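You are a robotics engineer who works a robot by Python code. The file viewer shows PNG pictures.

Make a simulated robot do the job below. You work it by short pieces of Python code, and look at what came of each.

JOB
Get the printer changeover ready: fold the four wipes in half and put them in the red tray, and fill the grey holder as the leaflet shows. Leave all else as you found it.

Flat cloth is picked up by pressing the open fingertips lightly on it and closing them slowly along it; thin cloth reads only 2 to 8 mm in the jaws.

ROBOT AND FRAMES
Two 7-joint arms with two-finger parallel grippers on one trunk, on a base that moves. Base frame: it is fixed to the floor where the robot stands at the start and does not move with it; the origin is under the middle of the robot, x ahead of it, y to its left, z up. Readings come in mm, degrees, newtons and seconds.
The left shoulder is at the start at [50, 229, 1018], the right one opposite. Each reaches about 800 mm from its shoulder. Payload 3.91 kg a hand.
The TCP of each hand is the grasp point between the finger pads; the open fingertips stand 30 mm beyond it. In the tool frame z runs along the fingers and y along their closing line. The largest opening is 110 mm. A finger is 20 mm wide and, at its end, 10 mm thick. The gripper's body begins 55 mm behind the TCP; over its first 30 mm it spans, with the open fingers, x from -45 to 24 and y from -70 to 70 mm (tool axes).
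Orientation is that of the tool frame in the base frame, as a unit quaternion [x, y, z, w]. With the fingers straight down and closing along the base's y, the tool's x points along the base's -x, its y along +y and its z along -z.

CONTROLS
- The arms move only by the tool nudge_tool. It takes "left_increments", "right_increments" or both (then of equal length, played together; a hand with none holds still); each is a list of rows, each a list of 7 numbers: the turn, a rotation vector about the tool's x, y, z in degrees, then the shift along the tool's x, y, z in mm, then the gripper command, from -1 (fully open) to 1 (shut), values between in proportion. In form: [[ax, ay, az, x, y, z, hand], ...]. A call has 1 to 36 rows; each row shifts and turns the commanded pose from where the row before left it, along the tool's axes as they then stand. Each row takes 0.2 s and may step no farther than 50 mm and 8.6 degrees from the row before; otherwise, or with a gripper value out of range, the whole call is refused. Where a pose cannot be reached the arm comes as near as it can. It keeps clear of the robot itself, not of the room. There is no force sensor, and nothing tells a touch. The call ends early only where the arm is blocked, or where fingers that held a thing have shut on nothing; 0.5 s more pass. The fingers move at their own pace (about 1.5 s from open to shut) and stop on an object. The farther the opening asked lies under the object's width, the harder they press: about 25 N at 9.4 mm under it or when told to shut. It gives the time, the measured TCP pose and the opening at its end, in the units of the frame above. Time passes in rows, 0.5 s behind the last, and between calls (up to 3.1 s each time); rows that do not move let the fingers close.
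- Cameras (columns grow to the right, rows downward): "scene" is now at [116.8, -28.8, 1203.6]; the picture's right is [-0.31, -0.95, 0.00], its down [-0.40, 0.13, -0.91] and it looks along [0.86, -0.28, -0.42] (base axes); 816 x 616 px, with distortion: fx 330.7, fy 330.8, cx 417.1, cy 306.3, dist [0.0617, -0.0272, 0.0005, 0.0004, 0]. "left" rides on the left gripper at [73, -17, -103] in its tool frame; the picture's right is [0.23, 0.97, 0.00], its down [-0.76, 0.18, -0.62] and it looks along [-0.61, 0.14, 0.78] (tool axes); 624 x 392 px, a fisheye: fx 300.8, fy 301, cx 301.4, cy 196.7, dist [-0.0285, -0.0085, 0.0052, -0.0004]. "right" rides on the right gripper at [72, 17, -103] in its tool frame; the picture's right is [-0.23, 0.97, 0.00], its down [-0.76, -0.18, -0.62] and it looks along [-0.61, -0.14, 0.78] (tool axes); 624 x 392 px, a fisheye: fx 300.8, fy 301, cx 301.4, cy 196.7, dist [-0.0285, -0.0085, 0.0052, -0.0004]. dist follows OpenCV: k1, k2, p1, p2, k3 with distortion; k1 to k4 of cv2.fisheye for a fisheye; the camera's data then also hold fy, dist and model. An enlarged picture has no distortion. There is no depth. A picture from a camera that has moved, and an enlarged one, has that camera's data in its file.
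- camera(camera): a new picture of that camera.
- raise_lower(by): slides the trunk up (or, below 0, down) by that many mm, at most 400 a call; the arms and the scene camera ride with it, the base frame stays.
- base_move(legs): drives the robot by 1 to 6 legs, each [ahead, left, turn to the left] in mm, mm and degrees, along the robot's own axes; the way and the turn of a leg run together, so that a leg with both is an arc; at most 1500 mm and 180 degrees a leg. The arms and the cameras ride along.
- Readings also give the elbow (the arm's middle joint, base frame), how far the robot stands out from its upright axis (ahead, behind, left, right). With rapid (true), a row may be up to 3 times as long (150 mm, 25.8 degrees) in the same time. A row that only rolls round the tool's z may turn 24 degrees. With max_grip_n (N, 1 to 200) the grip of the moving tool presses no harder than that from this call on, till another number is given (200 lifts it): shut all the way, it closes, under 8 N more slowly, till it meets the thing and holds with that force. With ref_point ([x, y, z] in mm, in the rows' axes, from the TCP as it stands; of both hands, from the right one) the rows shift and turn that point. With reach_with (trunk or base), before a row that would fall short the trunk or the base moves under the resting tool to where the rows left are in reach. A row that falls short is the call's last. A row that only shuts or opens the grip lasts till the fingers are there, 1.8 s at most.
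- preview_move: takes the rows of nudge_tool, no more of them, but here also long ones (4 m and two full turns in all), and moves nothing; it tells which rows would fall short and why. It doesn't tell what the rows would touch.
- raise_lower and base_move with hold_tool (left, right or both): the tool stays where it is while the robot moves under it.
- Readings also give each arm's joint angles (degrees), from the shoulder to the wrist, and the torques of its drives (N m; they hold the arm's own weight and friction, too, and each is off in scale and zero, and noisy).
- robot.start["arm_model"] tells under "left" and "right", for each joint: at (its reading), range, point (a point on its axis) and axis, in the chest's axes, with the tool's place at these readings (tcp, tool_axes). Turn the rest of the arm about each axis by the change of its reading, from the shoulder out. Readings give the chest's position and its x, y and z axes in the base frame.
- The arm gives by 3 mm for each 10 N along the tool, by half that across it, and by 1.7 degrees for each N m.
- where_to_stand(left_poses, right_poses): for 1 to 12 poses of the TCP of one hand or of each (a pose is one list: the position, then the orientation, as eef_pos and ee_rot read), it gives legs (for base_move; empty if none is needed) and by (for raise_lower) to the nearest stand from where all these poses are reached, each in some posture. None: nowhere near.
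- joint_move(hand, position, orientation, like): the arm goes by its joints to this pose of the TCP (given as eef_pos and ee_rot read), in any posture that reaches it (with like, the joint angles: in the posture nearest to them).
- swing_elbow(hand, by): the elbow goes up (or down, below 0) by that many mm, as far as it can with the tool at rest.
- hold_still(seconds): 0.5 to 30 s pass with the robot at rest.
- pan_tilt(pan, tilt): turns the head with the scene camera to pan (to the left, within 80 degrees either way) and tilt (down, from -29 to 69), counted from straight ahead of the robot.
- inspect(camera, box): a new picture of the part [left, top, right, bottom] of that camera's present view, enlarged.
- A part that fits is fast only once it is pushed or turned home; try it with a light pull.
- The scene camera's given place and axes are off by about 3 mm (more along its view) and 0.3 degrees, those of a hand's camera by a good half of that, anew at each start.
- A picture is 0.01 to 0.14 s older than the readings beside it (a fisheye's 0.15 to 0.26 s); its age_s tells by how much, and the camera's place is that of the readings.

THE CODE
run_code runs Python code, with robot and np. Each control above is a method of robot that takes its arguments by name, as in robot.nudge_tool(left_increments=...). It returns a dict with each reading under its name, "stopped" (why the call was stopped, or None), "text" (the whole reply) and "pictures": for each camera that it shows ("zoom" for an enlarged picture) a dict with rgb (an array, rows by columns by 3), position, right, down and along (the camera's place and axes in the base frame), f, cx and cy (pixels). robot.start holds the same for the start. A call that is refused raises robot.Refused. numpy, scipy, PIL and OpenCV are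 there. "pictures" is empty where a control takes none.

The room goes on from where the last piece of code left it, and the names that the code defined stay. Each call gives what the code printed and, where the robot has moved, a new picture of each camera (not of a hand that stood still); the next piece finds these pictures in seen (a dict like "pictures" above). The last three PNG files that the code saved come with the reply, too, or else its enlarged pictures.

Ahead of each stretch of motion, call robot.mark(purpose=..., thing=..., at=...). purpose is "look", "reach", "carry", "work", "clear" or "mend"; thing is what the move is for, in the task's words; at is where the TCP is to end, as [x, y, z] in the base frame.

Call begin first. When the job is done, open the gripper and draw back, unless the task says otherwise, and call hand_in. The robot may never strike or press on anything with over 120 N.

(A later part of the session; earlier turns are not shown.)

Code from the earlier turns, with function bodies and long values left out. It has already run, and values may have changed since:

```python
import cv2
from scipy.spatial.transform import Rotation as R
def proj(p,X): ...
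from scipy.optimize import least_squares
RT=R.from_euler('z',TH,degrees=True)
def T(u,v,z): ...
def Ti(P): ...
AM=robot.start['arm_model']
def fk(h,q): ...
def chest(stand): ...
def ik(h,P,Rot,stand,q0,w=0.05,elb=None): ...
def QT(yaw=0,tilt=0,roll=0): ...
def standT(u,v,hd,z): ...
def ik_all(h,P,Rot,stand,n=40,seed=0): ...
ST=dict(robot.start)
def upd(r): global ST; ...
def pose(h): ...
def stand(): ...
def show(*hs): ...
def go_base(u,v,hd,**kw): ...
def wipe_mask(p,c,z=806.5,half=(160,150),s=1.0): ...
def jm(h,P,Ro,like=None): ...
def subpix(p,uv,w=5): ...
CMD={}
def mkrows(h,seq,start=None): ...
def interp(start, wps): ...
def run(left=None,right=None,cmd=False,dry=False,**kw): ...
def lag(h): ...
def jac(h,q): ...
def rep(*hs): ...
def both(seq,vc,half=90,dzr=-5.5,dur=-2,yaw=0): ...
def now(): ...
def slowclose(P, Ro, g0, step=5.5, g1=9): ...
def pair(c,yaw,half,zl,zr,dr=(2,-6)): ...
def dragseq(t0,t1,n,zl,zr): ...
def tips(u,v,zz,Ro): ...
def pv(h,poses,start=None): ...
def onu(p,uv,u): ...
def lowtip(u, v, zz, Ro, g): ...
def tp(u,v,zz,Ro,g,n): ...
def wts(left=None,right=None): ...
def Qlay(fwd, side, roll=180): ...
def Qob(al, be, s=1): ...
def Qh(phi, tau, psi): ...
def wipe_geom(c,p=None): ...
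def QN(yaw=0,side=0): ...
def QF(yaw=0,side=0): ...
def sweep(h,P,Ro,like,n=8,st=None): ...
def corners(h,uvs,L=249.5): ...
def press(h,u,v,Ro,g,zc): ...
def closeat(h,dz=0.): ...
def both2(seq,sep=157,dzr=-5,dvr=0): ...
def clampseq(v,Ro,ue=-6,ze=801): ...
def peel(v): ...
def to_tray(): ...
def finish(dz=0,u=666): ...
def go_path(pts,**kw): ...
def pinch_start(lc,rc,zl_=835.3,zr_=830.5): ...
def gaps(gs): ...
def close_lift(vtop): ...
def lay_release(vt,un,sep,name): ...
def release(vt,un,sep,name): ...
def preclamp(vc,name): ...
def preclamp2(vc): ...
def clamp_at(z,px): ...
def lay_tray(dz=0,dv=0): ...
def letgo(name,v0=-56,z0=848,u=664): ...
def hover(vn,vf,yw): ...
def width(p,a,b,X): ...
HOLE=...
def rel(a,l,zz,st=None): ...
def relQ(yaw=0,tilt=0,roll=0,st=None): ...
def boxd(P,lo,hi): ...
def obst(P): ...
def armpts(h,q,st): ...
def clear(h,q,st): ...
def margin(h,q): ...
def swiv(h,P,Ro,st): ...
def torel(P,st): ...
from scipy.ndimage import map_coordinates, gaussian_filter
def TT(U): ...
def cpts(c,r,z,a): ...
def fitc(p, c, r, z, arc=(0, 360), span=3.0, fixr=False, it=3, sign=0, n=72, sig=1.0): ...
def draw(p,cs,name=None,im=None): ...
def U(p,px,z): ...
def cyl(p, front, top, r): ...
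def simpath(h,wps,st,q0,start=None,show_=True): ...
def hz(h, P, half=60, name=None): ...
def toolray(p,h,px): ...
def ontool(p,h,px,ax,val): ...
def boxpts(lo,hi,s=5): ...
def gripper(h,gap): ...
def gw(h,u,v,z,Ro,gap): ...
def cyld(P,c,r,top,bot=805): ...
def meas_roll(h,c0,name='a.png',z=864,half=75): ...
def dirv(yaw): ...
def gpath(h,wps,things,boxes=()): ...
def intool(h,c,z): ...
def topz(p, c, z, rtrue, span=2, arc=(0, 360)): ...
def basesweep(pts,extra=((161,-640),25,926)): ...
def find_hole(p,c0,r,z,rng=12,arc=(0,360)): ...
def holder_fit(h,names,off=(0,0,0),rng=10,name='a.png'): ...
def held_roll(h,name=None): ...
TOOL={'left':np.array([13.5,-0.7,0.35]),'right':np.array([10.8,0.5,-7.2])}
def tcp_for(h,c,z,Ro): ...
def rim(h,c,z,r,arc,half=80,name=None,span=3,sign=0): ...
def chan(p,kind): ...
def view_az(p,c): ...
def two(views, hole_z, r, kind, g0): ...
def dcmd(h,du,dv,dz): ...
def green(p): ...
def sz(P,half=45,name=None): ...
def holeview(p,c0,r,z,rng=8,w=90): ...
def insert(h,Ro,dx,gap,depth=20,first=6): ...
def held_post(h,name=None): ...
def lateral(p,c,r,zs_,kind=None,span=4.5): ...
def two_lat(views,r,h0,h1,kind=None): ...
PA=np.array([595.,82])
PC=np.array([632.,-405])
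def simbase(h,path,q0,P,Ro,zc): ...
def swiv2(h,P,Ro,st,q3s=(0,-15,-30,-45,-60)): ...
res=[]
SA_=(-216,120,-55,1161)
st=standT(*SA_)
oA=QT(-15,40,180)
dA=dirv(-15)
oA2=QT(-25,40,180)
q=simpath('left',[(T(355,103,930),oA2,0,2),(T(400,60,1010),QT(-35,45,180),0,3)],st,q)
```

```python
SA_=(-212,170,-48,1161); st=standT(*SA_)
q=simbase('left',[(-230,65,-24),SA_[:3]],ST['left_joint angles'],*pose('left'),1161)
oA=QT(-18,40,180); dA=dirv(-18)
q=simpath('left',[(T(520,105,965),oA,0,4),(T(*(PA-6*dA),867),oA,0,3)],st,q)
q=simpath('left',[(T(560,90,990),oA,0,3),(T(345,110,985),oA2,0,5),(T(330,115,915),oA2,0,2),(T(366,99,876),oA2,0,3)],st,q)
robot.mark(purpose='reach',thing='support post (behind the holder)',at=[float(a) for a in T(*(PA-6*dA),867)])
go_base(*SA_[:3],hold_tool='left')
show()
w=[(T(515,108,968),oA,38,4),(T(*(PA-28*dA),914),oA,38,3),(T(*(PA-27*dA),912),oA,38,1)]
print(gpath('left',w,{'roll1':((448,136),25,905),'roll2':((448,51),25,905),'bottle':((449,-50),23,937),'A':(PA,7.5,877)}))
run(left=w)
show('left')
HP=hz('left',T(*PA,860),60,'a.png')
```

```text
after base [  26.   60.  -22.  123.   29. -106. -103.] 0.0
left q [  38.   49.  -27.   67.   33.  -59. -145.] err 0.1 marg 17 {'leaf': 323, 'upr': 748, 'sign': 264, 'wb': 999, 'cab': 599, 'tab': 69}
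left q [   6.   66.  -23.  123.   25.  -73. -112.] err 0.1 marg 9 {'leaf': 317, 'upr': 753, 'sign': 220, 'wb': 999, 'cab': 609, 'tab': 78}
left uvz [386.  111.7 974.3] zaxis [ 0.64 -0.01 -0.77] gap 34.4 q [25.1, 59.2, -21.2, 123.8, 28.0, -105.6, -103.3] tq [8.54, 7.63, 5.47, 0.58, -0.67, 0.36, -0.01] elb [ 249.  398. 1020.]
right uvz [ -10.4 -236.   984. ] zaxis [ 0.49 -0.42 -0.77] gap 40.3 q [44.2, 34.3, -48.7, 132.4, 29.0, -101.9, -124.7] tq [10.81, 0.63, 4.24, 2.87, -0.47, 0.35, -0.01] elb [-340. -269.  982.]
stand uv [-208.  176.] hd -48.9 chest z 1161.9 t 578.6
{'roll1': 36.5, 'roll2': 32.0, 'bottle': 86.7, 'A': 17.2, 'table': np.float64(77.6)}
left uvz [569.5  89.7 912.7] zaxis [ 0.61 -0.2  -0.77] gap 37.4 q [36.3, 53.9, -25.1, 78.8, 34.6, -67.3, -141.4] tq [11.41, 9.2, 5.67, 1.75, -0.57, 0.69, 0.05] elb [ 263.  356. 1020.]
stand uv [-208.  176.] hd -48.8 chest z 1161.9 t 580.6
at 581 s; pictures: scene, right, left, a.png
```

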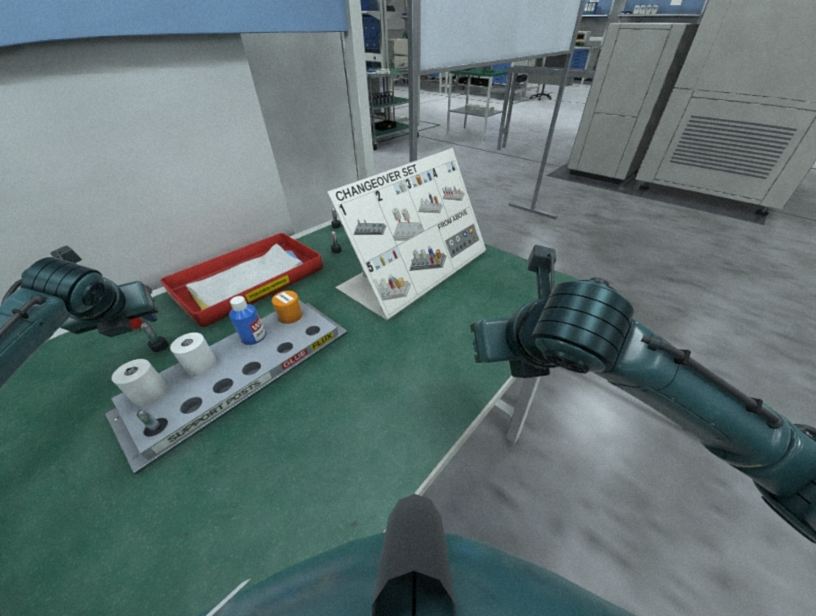

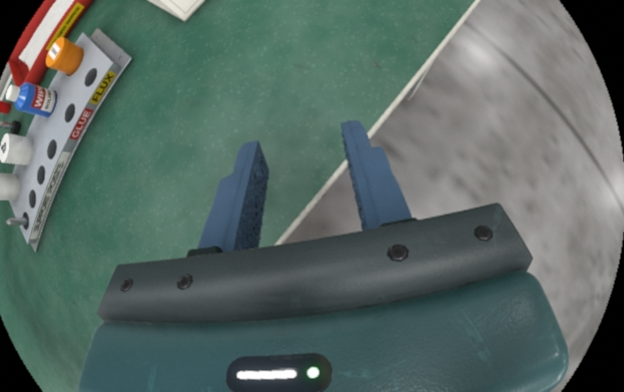

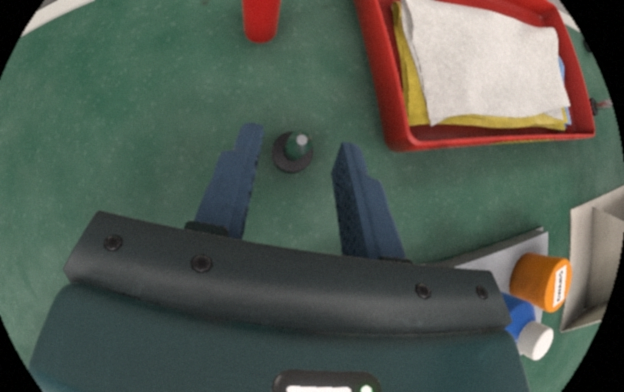

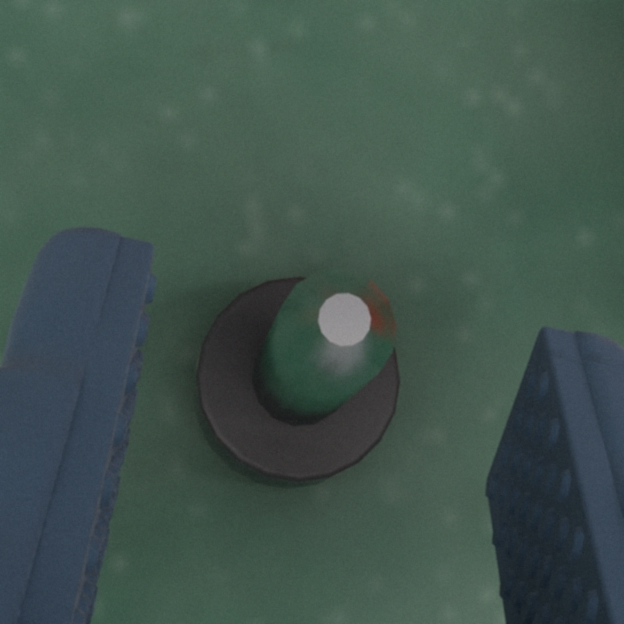

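```python
def post_fit(h,p,tip_px,base_px,dz0):
    b=fitc(p,U(p,base_px,823+dz0),14.6,823+dz0,span=1.5); o=Ti(p['position']); k=14.6/b[1]; dz=o[2]+(823+dz0-o[2])*k-823
    t=fitc(p,U(p,tip_px,871.5+dz),2.95,871.5+dz,span=1.0); print('post',t,'base',b,'dz',round(dz,1)); return t[0],dz
def post_grasp(h,c,dz,Ro,yaw,ymid,ahead=6,below=9.5,gap=34):
    d=dirv(yaw); zt=871.5+dz; off=Ro.apply([0,-ymid,0])
    w=[(T(*(c-(ahead+8)*d),zt+10)+off,Ro,gap,2),(T(*(c-ahead*d),zt-below+2)+off,Ro,gap,1),(T(*(c-ahead*d),zt-below)+off,Ro,gap,1)]
    run(**{h:w},cmd=True)
    p=hz(h,T(*c,zt-15),60); best=None; g=gaussian_filter(p['rgb'].astype(float).mean(2),1.5); a=np.linspace(0,6.28,20,endpoint=False)
    for du in np.arange(-5,5.1,.4):
        for dv in np.arange(-5,5.1,.4):
            cc=c+[du,dv]; i=proj(p,cpts(cc,2.4,zt,a)); o=proj(p,cpts(cc,3.5,zt,a))
            s=np.clip(map_coordinates(g,i.T[::-1],order=1)-map_coordinates(g,o.T[::-1],order=1),-20,20).mean()
            if best is None or s>best[0]: best=(s,cc)
    t=fitc(p,best[1],2.95,zt,span=0.8); tt=intool(h,t[0],zt); draw(p,[(t[0],t[1],zt)],'a.png'); print('tip',t,tt,'score',round(best[0],1),lag(h))
    assert best[0]>8 and abs(tt[1]-ymid)<5
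    P0=CMD[h][0]+Ro.apply([0,tt[1]-ymid,0])
    run(**{h:[(P0,Ro,gap-4,1),(P0,Ro,0,1)]},cmd=True,max_grip_n=20)
    print('gap',ST[h+'_finger_gap'],lag(h)); assert 8<ST[h+'_finger_gap']<18
    TOOL[h]=np.array([tt[0],ymid,tt[2]]); return Ti(P0)
PA,dz=post_fit('left',HP,(345,320),(299,378),6)
assert abs(dz-6)<5
p0=post_grasp('left',PA,dz,oA,-18,-1.6)
H2=np.array(HOLE['p2'])+[4,1]; d2=dirv(-25)
robot.mark(purpose='carry',thing='support post into the second hole',at=[float(a) for a in tcp_for('left',H2,838+46.5,oA2)])
w=[(T(p0[0]-6,p0[1]+2,p0[2]+50),oA,0,2),(T(545,92,985),oA,0,2),(T(385,100,985),oA2,0,4),(tcp_for('left',H2-40*d2,838+66.5+25,oA2),oA2,0,2),(tcp_for('left',H2-42*d2,838+66.5+22,oA2),oA2,0,1)]
print(gpath('left',w,{'roll1':((448,136),25,905),'roll2':((448,51),25,905),'p1':((371,150),7.5,885)}))
run(left=w,cmd=True)
show('left')
xl,HL=holder_fit('left',['p2','p3','p4'],off=(4,1,5),rng=7,name='b.png'); held_post('left','c.png')
```

```text
post (array([592.7 ,  81.88]), 2.96, 0.01) base (array([593.77,  80.89]), 14.67, 0.06) dz 7.0
tip (array([593.99,  82.41]), 2.81, 0.0) [10.99 -2.35 -2.65] score 20.0 [ 0.38 -0.01  0.4 ]
gap 13.3 [0.16 0.28 0.5 ]
{'roll1': 31.0, 'roll2': 22.8, 'p1': 34.1, 'table': np.float64(43.3)}
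left uvz [326.8 115.8 917.5] zaxis [ 0.58 -0.27 -0.76] gap 13.3 q [-0.2, 71.6, -15.7, 135.1, 27.7, -79.5, -106.5] tq [6.82, 8.99, 5.65, 1.31, -0.75, 0.35, -0.08] elb [ 227.  467. 1058.]
stand uv [-208.  175.] hd -48.8 chest z 1161.4 t 585.5
  p2 [369.2   94.42] 16.23 0.06 d [ 1.5 -1.1]
  p3 [369.71  42.63] 16.27 0.07 d [ 2.  -0.8]
  p4 [370.28  -9.59] 16.28 0.08 d [ 2.6 -1.1]
off [ 2.45 -0.6   5.03  0.57] res 0.21
tip (array([332.61, 114.78]), 2.95, 0.0) [10.24 -1.59 -3.29] base ahead 0.92
at 586 s; pictures: scene, left, a.png, b.png, c.png
```

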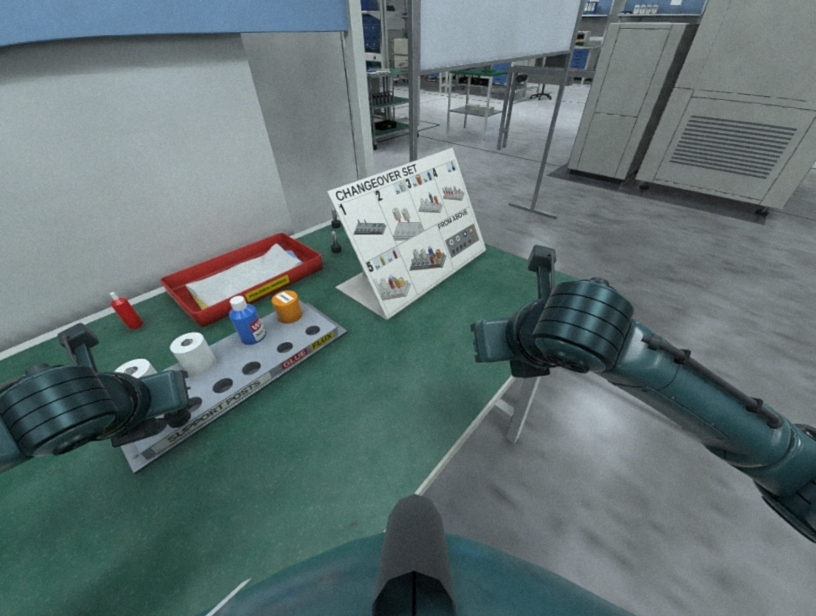

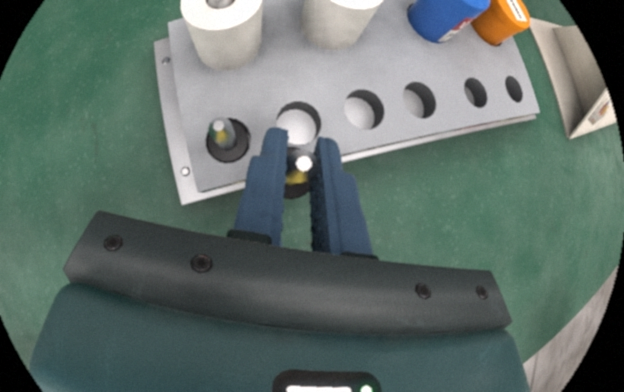

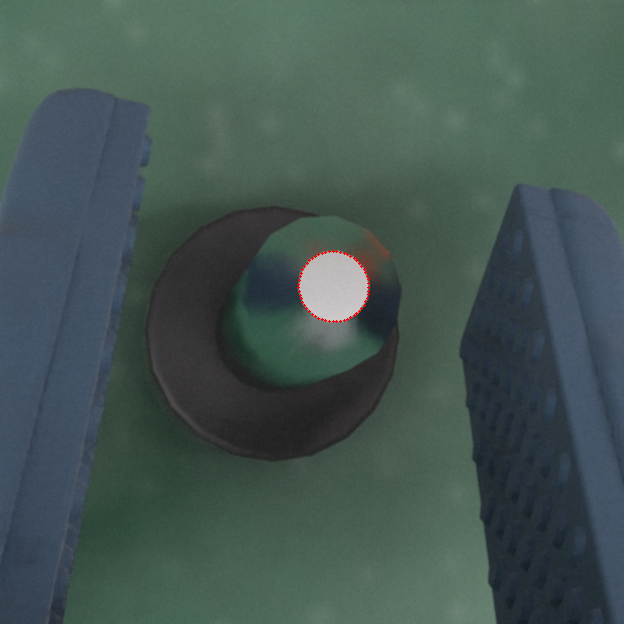

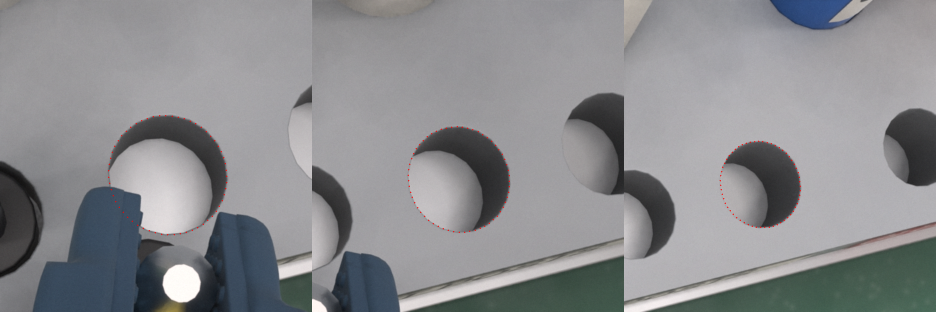

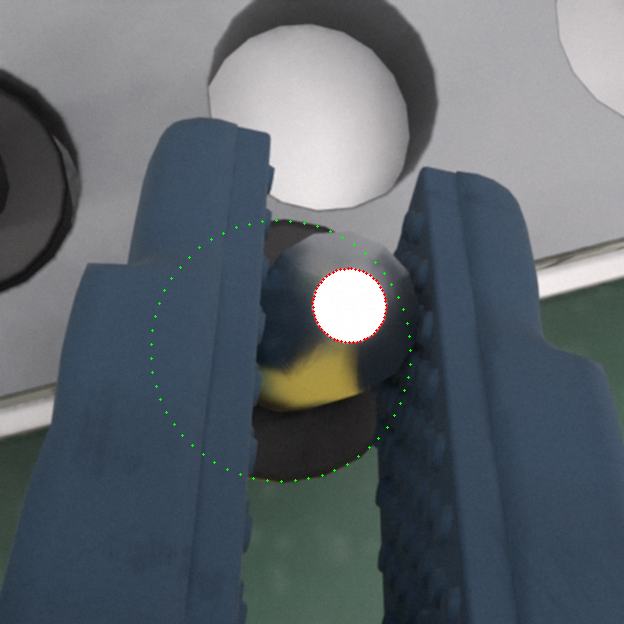

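```python
tgt=HL['p2']-1.2*d2+0.6*dirv(65)
Ph=tcp_for('left',tgt,838+66.5+7,oA2)
run(left=[(Ph+RT.apply([*(-2*d2),2]),oA2,0,2),(Ph,oA2,0,1)],cmd=True); print(lag('left'))
x2,HL2=holder_fit('left',['p3','p4','glue'],off=xl[:3],rng=4,name=None); t=held_post('left'); print('hole',HL2['p2'],'post bottom',t[0]+1.2*d2-0.6*dirv(65))
zs=sz(T(*HOLE['p2'],845),35,'a.png'); zr=hz('right',T(368,86,838),12,'b.png')
```

```text
[ 0.02 -0.04  0.2 ]
  p3 [372.96  40.95] 16.4 0.07 d [ 5.3 -2.4]
  p4 [373.45 -11.68] 16.43 0.07 d [ 5.8 -3.2]
  glue [374.03 -82.2 ] 15.55 0.1 d [ 6.  -4.8]
off [ 5.31 -0.67  8.71  0.33] res 0.19
tip (array([368.43,  95.59]), 2.96, 0.0) [10.27 -1.66 -3.26] base ahead 0.96
hole [372.45  94.61] post bottom [369.26  94.54]
at 586 s; pictures: scene, left, a.png, b.png
```

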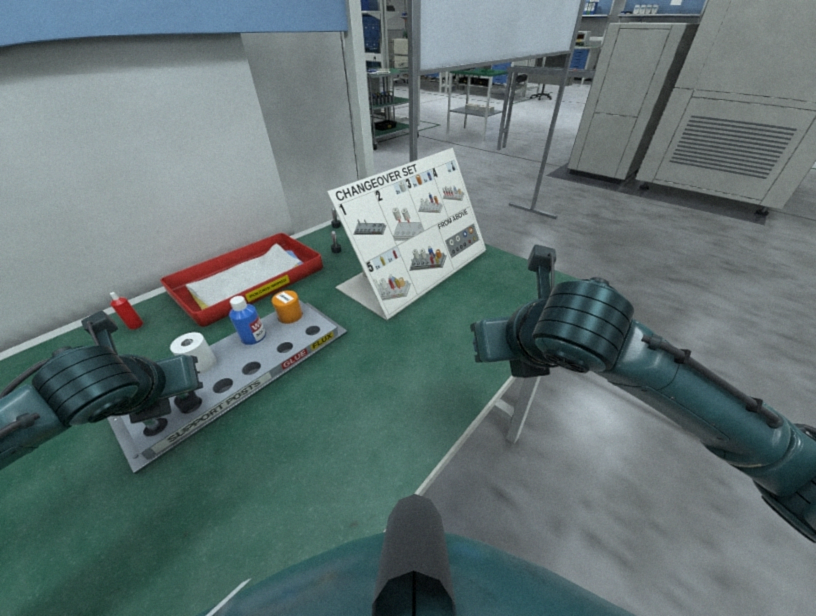

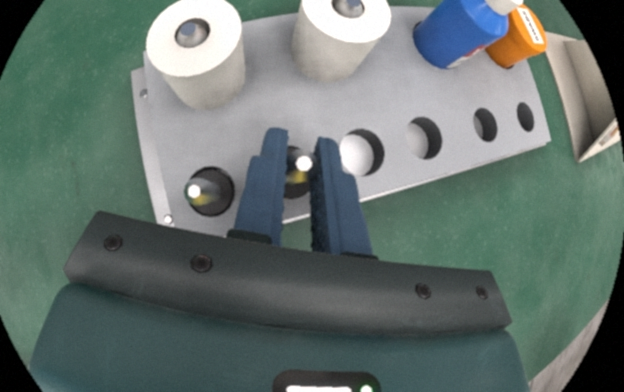

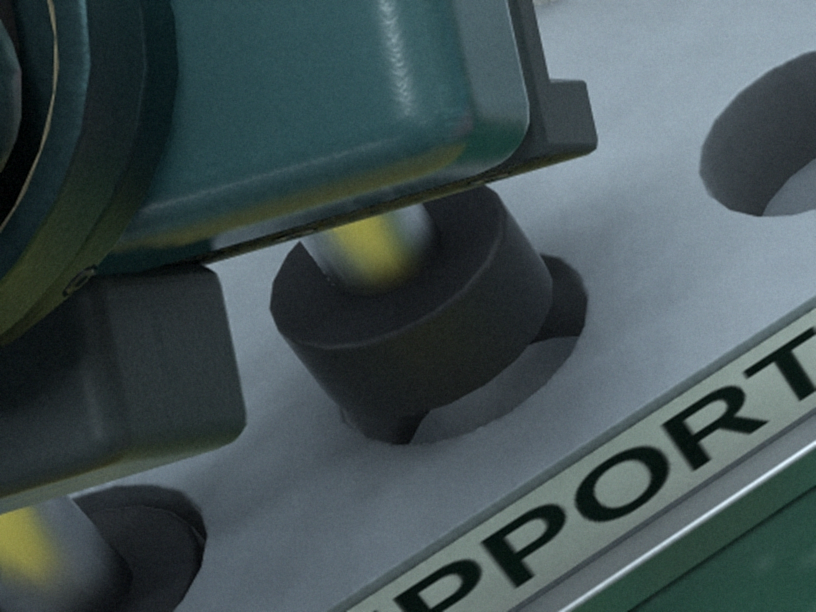

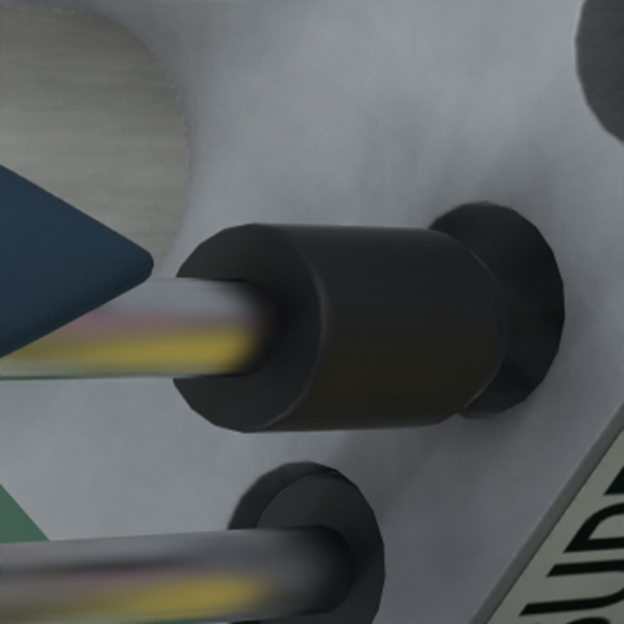

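```python
v1=holeview(zs,HOLE['p2'],16.3,833,6,w=85); v2=holeview(zr,(364,84),16.3,827,10,w=85)
x=two_lat([v1,v2],14.6,12,21)
for nm,(p,c,z) in (('a.png',v1),('b.png',v2)): draw(p,[(c,16.3,z),(c+x,14.6,z+7),(c+x,14.6,z+25)],nm)
```

```text
hole (array([368.14,  92.42]), 16.21, 0.06)
  hole (array([365.87,  83.5 ]), 16.35, 0.04)
  az -179 left edges [16.1 16.1 16.1 16.  16. ] right [13.7 13.7 13.8 13.7 13.8] off 1.2
  az -141 left edges [17.6 17.6 17.6 17.6 17.6] right [12.2 12.2 12.2 12.2 12.2] off 2.7
du,dv [-2.83  1.17]
at 586 s; pictures: a.png, b.png
```

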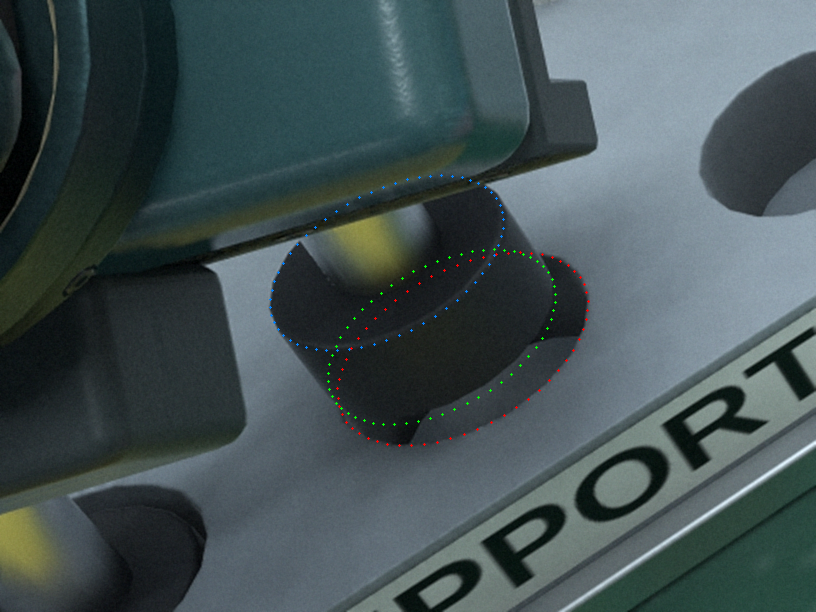

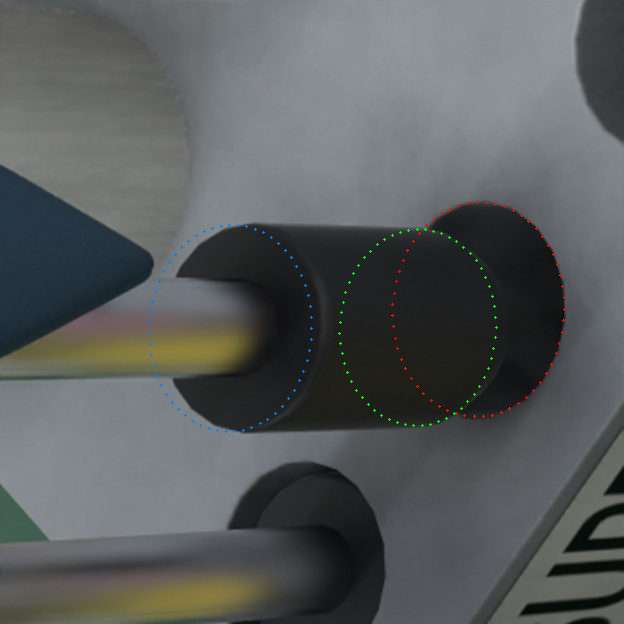

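```python
insert('left',oA2,(-2.5,0.9),7.0,depth=20.5)
zr=hz('right',T(368,86,838),12,'b.png')
```

```text
lag [ 0.02 -0.04  0.2 ] [ 0.21 -0.24  0.3 ] 13.3
lag [-0.36  0.02  2.  ] [364.65  95.69 876.9 ]
at 589 s; pictures: scene, left, b.png
```

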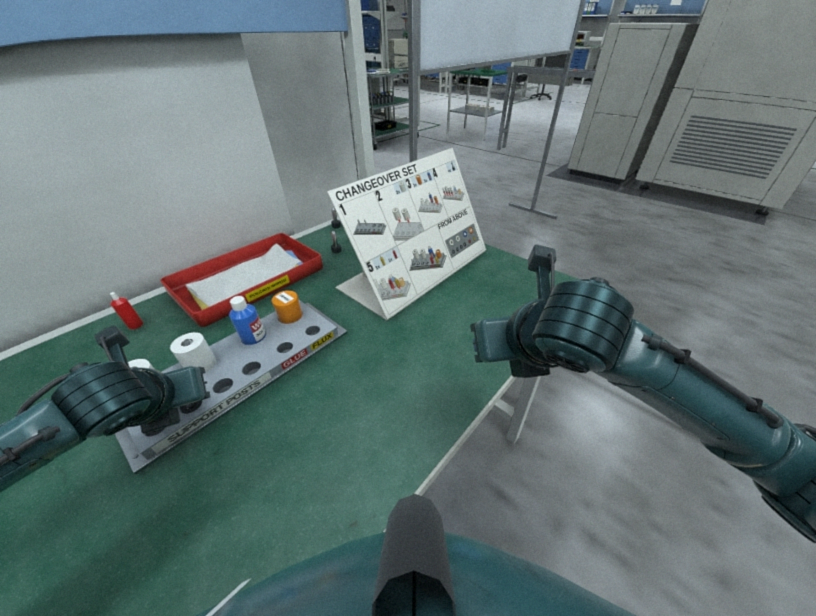

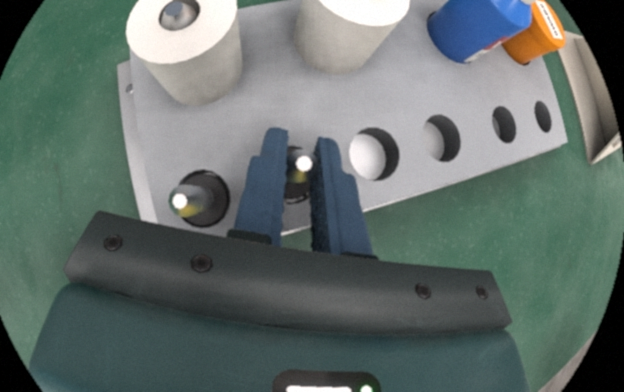

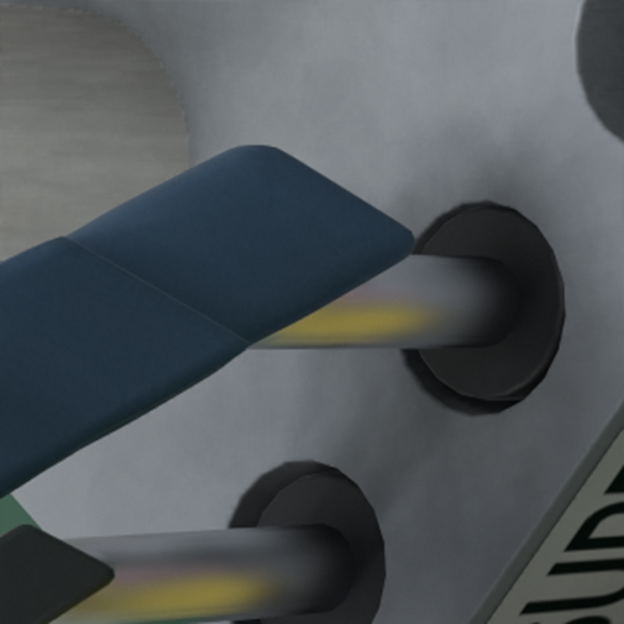

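```python
robot.mark(purpose='clear',thing='support post in second hole',at=[float(a) for a in T(385,100,1010)])
P0=dcmd('left',0,0,1.6); p0=Ti(P0)
run(left=[(P0,oA2,28,1)],cmd=True)
run(left=[(T(*(p0[:2]-10*d2),p0[2]+48),oA2,30,2),(T(385,105,1010),QT(-32,43,180),38,2)],cmd=True)
zc=sz(T(630,-420,840),60,'a.png')
SC_=(-220,-178,-60,1085); stc=standT(*SC_); oC=QT(-62,52,180); dC=dirv(-62)
qc,e,_=ik('left',T(*(PC-6*dC),867),oC,stc,[50,62,-40,48,-88,42,-32]); print(qc.round(0),e,clear('left',qc,stc))
qp=simpath('left',[(T(*(PC-30*dC),910),oC,0,2),(T(588,-295,950),oC,0,3)],stc,qc)
c_,Rc=chest(stand()); p_,A_,_=fk('left',qp); Pe=Rc.apply(p_)+c_; Re=Rc*R.from_matrix(A_); print(Ti(Pe))
q=sweep('left',Pe,Re,qp)
show('left')
```

```text
[ 55.  58. -39.  40. -86.  45. -41.] 0.046445320901623816 {'leaf': 42, 'upr': 322, 'sign': 257, 'wb': 863, 'cab': 543, 'tab': 58}
left q [ 39.  88. -40.  72. -67.  40. -31.] err 0.1 marg 44 {'leaf': 47, 'upr': 334, 'sign': 227, 'wb': 875, 'cab': 549, 'tab': 79}
[ 607.48  218.31 1026.82]
q [ 39.  88. -40.  72. -67.  40. -31.] err 0.0
  tcp [ 386.  104. 1010.] z [ 0.58 -0.36 -0.73] elb [ 245.  469. 1110.]
  tcp [ 452.   89. 1051.] z [ 0.74 -0.46 -0.5 ] elb [ 247.  468. 1116.]
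  tcp [ 501.   83. 1095.] z [ 0.81 -0.53 -0.25] elb [ 249.  467. 1122.]
  tcp [ 531.   82. 1130.] z [ 0.79 -0.61 -0.05] elb [ 250.  467. 1128.]
  tcp [ 549.   83. 1147.] z [ 0.72 -0.7   0.04] elb [ 250.  467. 1133.]
  tcp [ 562.   89. 1142.] z [ 0.62 -0.78  0.02] elb [ 250.  468. 1139.]
  tcp [ 575.  109. 1114.] z [ 0.55 -0.82 -0.13] elb [ 249.  470. 1144.]
  tcp [ 592.  150. 1072.] z [ 0.52 -0.78 -0.36] elb [ 248.  472. 1150.]
  tcp [ 607.  218. 1027.] z [ 0.5  -0.61 -0.62] elb [ 247.  474. 1154.]
left uvz [ 384.7  104.9 1010.2] zaxis [ 0.58 -0.36 -0.73] gap 38.3 q [9.1, 80.1, -6.8, 128.2, 47.9, -73.9, -121.8] tq [6.57, 9.48, 6.02, -0.84, -0.75, 0.5, 0.05] elb [ 242.  469. 1110.]
stand uv [-208.  175.] hd -48.8 chest z 1161.8 t 591.1
at 591 s; pictures: scene, left, a.png
```

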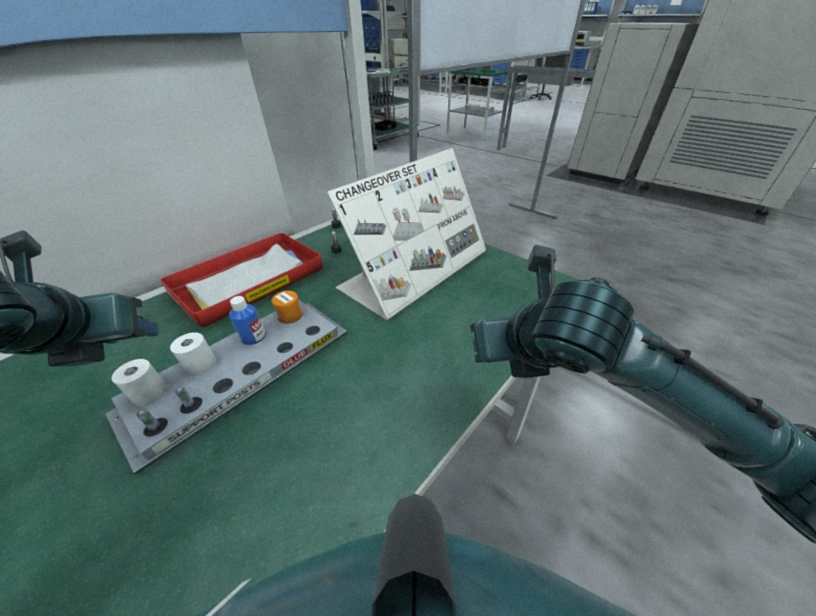

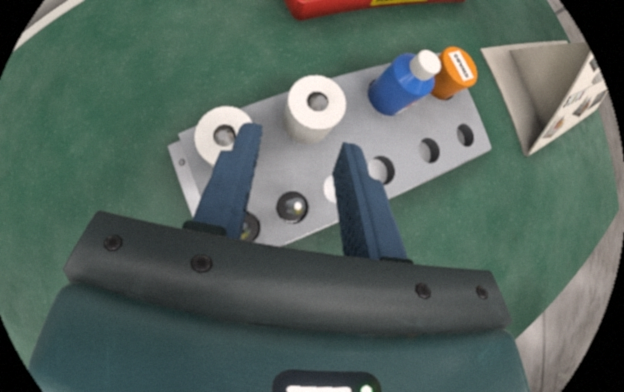

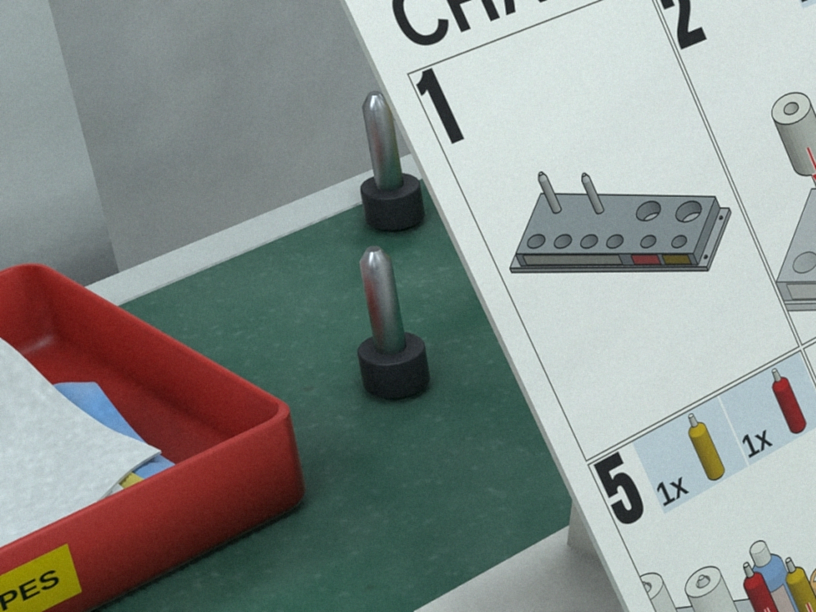

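```python
print('C',cyl(zc,(397,399),(373,250),14.8),'D',cyl(zc,(396,231),(373,94),14.8))
qp=simpath('left',[(T(*(PC-30*dC),910),oC,0,2),(T(595,-318,945),oC,0,3)],stc,qc)
for zz in (1161,1120,1085): print(zz,clear('left',qp,standT(*SC_[:3],zz)))
c_,Rc=chest(stand()); p_,A_,_=fk('left',qp); Pe=Rc.apply(p_)+c_; Re=Rc*R.from_matrix(A_); print(Ti(Pe))
robot.mark(purpose='reach',thing='support post (behind the leaflet)',at=[float(a) for a in T(*(PC-6*dC),867)])
jm('left',Pe,Re,qp)
show('left')
basesweep([(-228,0,-52),(-224,-140,-59)],((449,-50),25,937))
```

```text
C (array([ 634.9, -409.5]), array([ 634.3, -410.5,  870.4])) D (array([ 765. , -510.7]), array([ 765. , -510.8,  870.6]))
left q [ 42.  82. -38.  68. -75.  44. -28.] err 0.1 marg 44 {'leaf': 47, 'upr': 334, 'sign': 224, 'wb': 875, 'cab': 549, 'tab': 79}
1161 {'leaf': 48, 'upr': 410, 'sign': 185, 'wb': 951, 'cab': 577, 'tab': 212}
1120 {'leaf': 59, 'upr': 410, 'sign': 204, 'wb': 951, 'cab': 577, 'tab': 171}
1085 {'leaf': 73, 'upr': 410, 'sign': 224, 'wb': 951, 'cab': 577, 'tab': 136}
[ 618.81  197.15 1021.81]
left uvz [ 618.5  197.1 1022.8] zaxis [ 0.5  -0.61 -0.61] gap 38.3 q [42.7, 81.3, -37.7, 67.4, -75.9, 44.3, -28.3] tq [9.06, 10.39, 6.78, -1.35, 0.08, -0.36, -0.07] elb [ 257.  452. 1130.]
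stand uv [-208.  175.] hd -48.8 chest z 1161.8 t 595.2
(-228, 0, -52) {'leg': [122.0, -127.0], 'base-table': 207, 'base-legs': 554, 'base-foot': 1554, 'leaf': 256, 'upr': 637, 'wb': 999, 'tab': 120, 'bottle': 105}
(-224, -140, -59) {'leg': [118.0, -76.0], 'base-table': 223, 'base-legs': 593, 'base-foot': 1448, 'leaf': 59, 'upr': 412, 'wb': 954, 'tab': 129, 'bottle': 104}
at 595 s; pictures: scene, left
```

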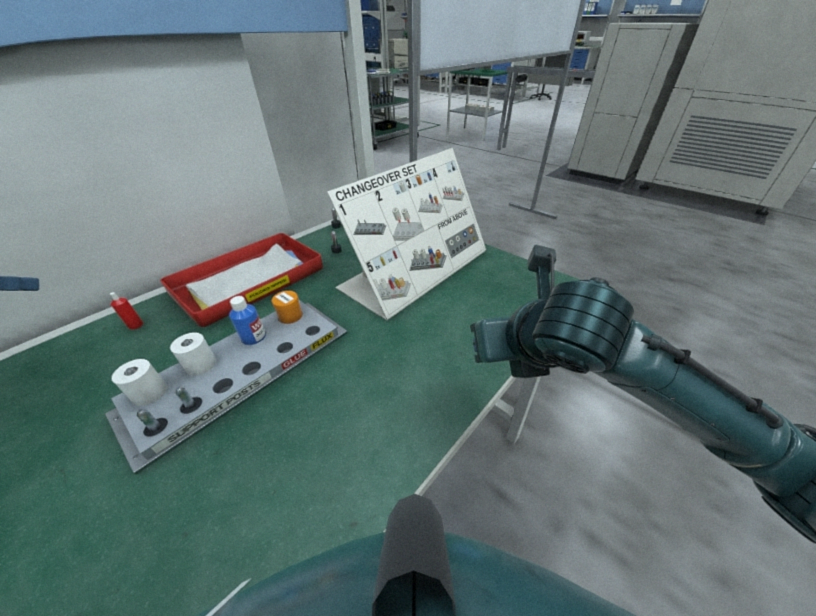

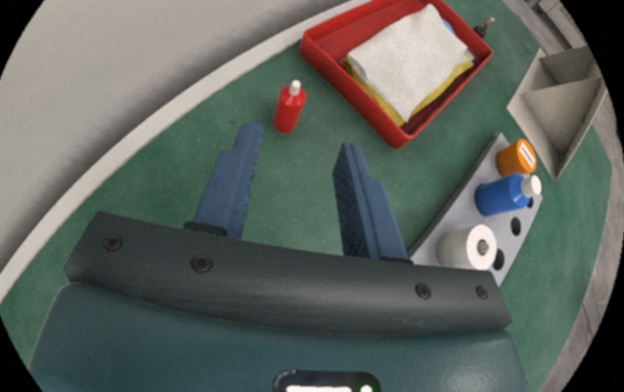

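```python
go_path([(-228,0,-52),(-222,-150,-59)])
show(); print(clear('left',ST['left_joint angles'],stand()))
x_,y_,h_,_=stand()
for zz in (1085,1070):
    st=(x_,y_,h_,zz); q=simpath('left',[(T(*(PC-30*dC),910),oC,0,3),(T(*(PC-6*dC),867),oC,0,2)],st,ST['left_joint angles'])
```

```text
left uvz [ 599.4 -271.4 1022.5] zaxis [ 0.38 -0.69 -0.62] gap 38.3 q [42.8, 81.2, -37.7, 67.3, -76.0, 44.3, -28.3] tq [8.44, 10.42, 6.72, -1.12, 0.17, -0.47, 0.03] elb [ 290.   44. 1129.]
right uvz [ -97.5 -584.6  984.1] zaxis [ 0.41 -0.5  -0.77] gap 40.3 q [44.2, 34.3, -48.7, 132.4, 29.0, -101.9, -124.7] tq [10.94, 0.31, 4.21, 2.85, -0.46, 0.35, -0.02] elb [-427. -558.  982.]
stand uv [-221. -146.] hd -58.8 chest z 1161.9 t 598.2
{'leaf': 61, 'upr': 451, 'sign': 182, 'wb': 992, 'cab': 576, 'tab': 213}
left q [ 64.  49. -42.  29. -89.  45. -44.] err 0.2 marg 27 {'leaf': 37, 'upr': 322, 'sign': 224, 'wb': 863, 'cab': 544, 'tab': 58}
left q [ 65.  50. -42.  32. -90.  46. -42.] err 0.2 marg 29 {'leaf': 40, 'upr': 322, 'sign': 231, 'wb': 863, 'cab': 544, 'tab': 58}
at 598 s; pictures: scene, right, left
```

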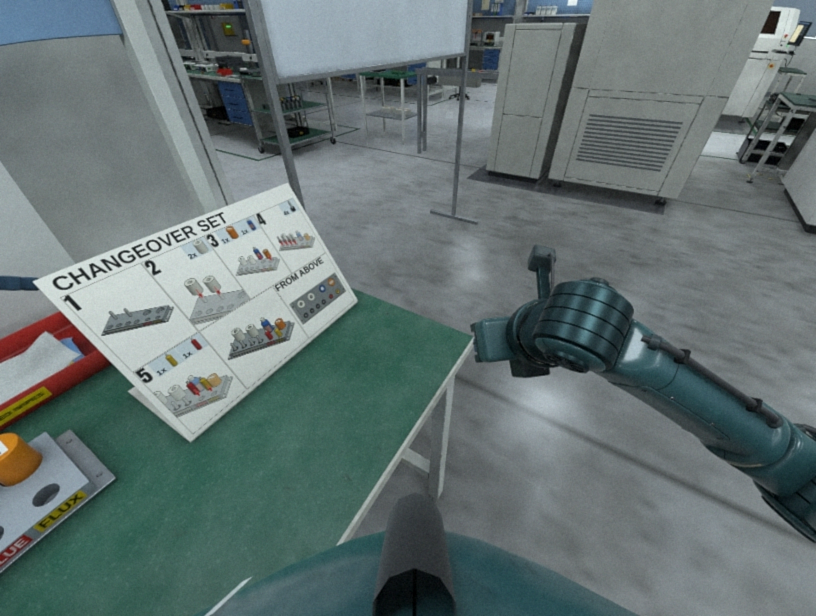

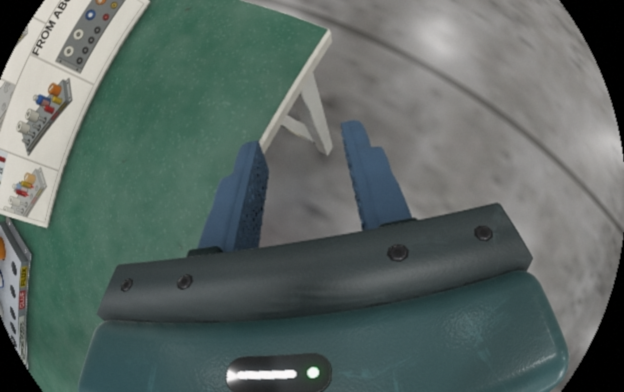

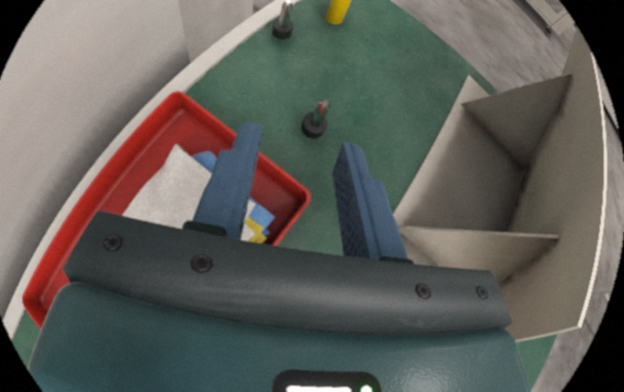

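```python
Lp=seen['left']; print(U(Lp,(314,124),829),U(Lp,(325,104),877),'tray',U(Lp,(309,198),851),'leaflet TL',onu(Lp,(583,328),444),'gusset',U(Lp,(400,227),818))
PC=U(Lp,(314,124),829)[:2]
oC=QT(-62,50,180)
go_base(-215,-178,-60)
upd(robot.raise_lower(by=-78))
show('left'); print(clear('left',ST['left_joint angles'],stand()))
w=[(T(*(PC-45*dC),915),oC,38,3),(T(*(PC-42*dC),910),oC,38,1)]
simpath('left',w+[(T(*(PC-6*dC),867),oC,0,2)],stand(),ST['left_joint angles'])
print(gpath('left',w+[(T(*(PC-6*dC),867),oC,34,2)],{'C':(PC,7.5,877)},[((585,-330,800),(790,5,852))]))
```

```text
[ 634.87 -402.57  829.  ] [ 634.35 -403.72  877.  ] tray [ 586.28 -320.02  851.  ] leaflet TL [[ 444.   -288.96 1073.56]] gusset [ 474.9  -374.03  818.  ]
left uvz [ 602.3 -320.8  945.6] zaxis [ 0.37 -0.7  -0.62] gap 38.3 q [43.0, 81.2, -37.6, 67.2, -76.1, 44.6, -28.3] tq [8.34, 10.52, 5.86, -1.29, 0.24, -0.59, -0.06] elb [ 299.   -0. 1051.]
stand uv [-216. -182.] hd -60.2 chest z 1083.7 t 600.8
{'leaf': 71, 'upr': 398, 'sign': 220, 'wb': 940, 'cab': 572, 'tab': 136}
left q [ 56.  59. -41.  41. -86.  46. -39.] err 0.1 marg 38 {'leaf': 42, 'upr': 318, 'sign': 222, 'wb': 859, 'cab': 540, 'tab': 60}
{'C': 9.5, 'box0': np.float64(19.1), 'table': np.float64(35.1)}
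at 601 s; pictures: scene, right, left
```

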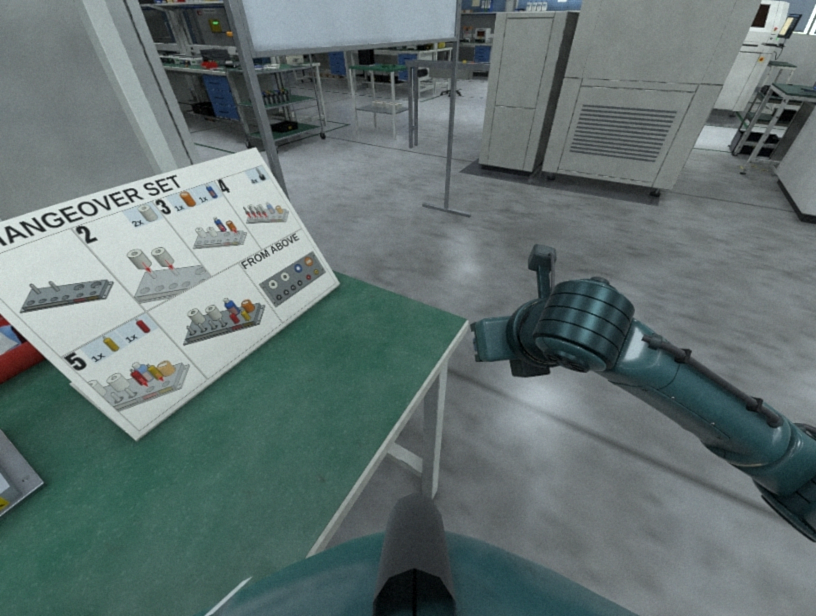

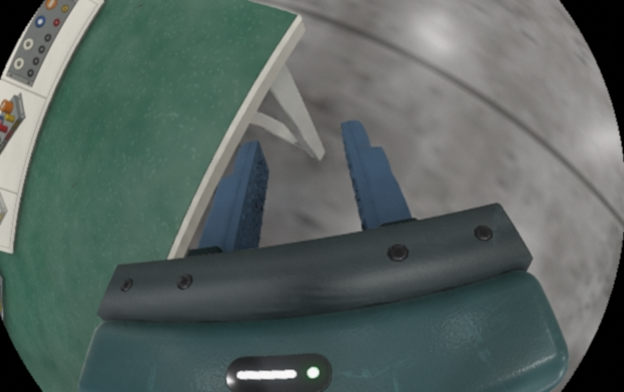

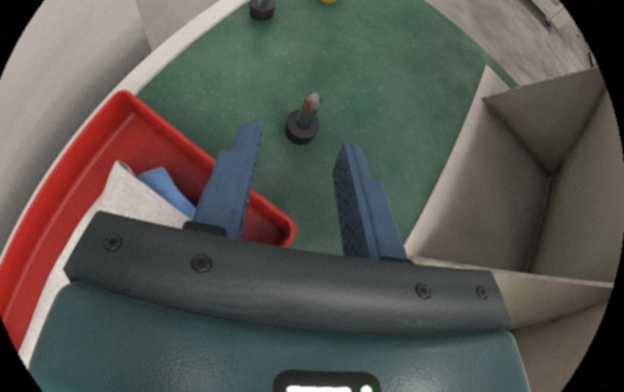

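```python
run(left=w); show('left'); print(clear('left',ST['left_joint angles'],stand()))
HP=hz('left',T(*PC,855),60,'a.png')
```

```text
left uvz [ 615.3 -364.7  908. ] zaxis [ 0.36 -0.68 -0.64] gap 38.3 q [50.4, 69.3, -39.4, 56.9, -85.9, 47.2, -29.3] tq [10.57, 8.98, 5.83, 0.1, 0.27, -0.49, -0.03] elb [ 308.  -53. 1018.]
stand uv [-216. -182.] hd -60.2 chest z 1083.7 t 602.5
{'leaf': 51, 'upr': 349, 'sign': 234, 'wb': 890, 'cab': 559, 'tab': 101}
at 603 s; pictures: scene, left, a.png
```

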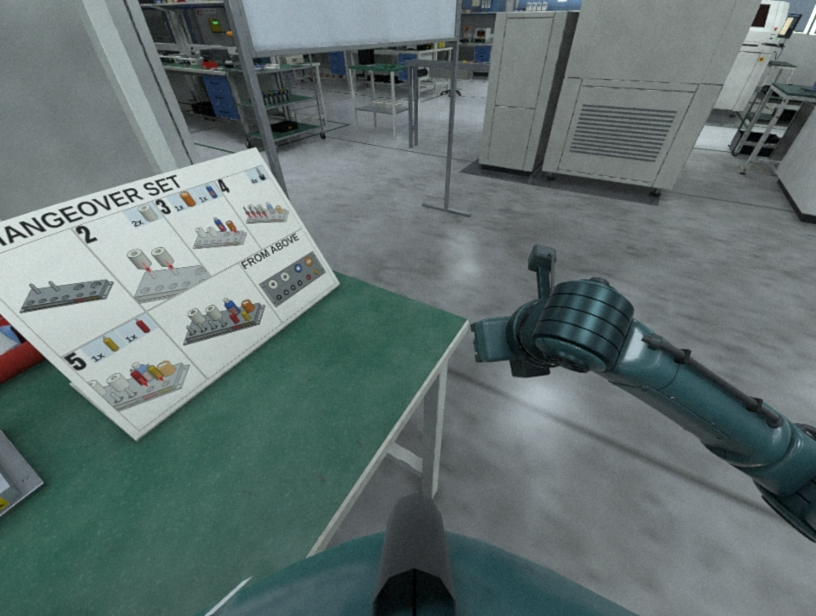

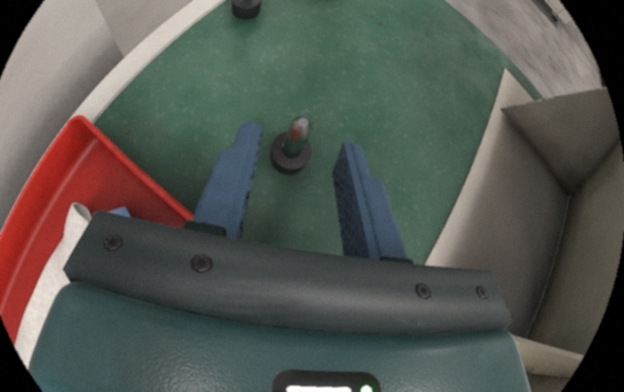

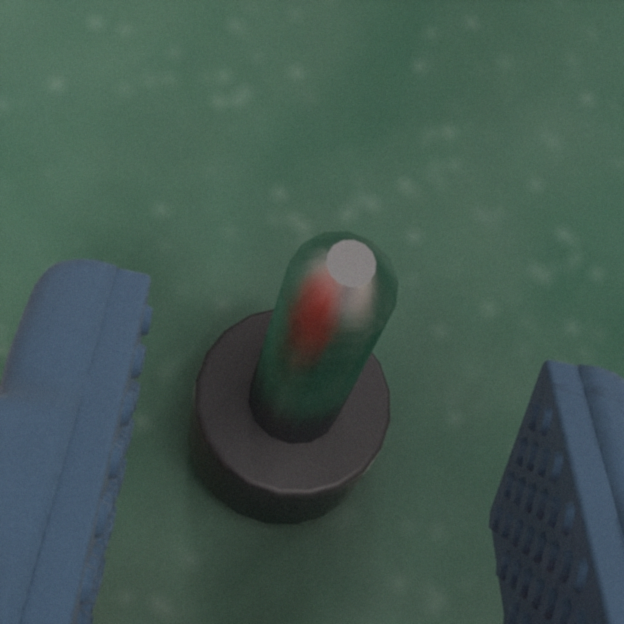

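```python
PC,dz=post_fit('left',HP,(351,264),(292,401),6)
assert abs(dz-6)<6
p0=post_grasp('left',PC,dz,oC,-62,-1.6,ahead=6,below=10)
H3=np.array(HOLE['p3'])+[4,0]
robot.mark(purpose='carry',thing='support post into the third hole',at=[float(a) for a in T(*(H3-6*dirv(-25)),876)])
w=[(T(p0[0]-3,p0[1]+6,p0[2]+45),oC,0,2),(T(605,-335,950),oC,0,3)]
simpath('left',w,stand(),ST['left_joint angles'])
run(left=w,cmd=True)
show('left'); held_post('left','b.png')
```

```text
post (array([ 634.91, -403.33]), 2.96, 0.0) base (array([ 634.83, -403.33]), 14.47, 0.08) dz 4.2
tip (array([ 633.21, -404.31]), 2.93, 0.0) [13.03 -0.17 -2.99] score 20.0 [-0.5  -0.23 -1.89]
gap 13.3 [ 0.06  0.42 -1.89]
left q [ 49.  78. -39.  64. -81.  49. -26.] err 0.1 marg 43 {'leaf': 37, 'upr': 318, 'sign': 211, 'wb': 859, 'cab': 545, 'tab': 80}
left uvz [ 605.2 -334.3  948. ] zaxis [ 0.36 -0.68 -0.64] gap 13.1 q [48.8, 77.4, -38.7, 64.7, -82.7, 49.5, -25.8] tq [10.53, 9.62, 6.96, -0.42, 0.2, -0.54, -0.06] elb [ 304.  -18. 1043.]
stand uv [-216. -182.] hd -60.2 chest z 1083.7 t 606.3
tip (array([ 608.92, -339.47]), 2.94, 0.01) [13.2  -0.91 -2.79] base ahead -1.75
at 606 s; pictures: scene, left, a.png, b.png
```

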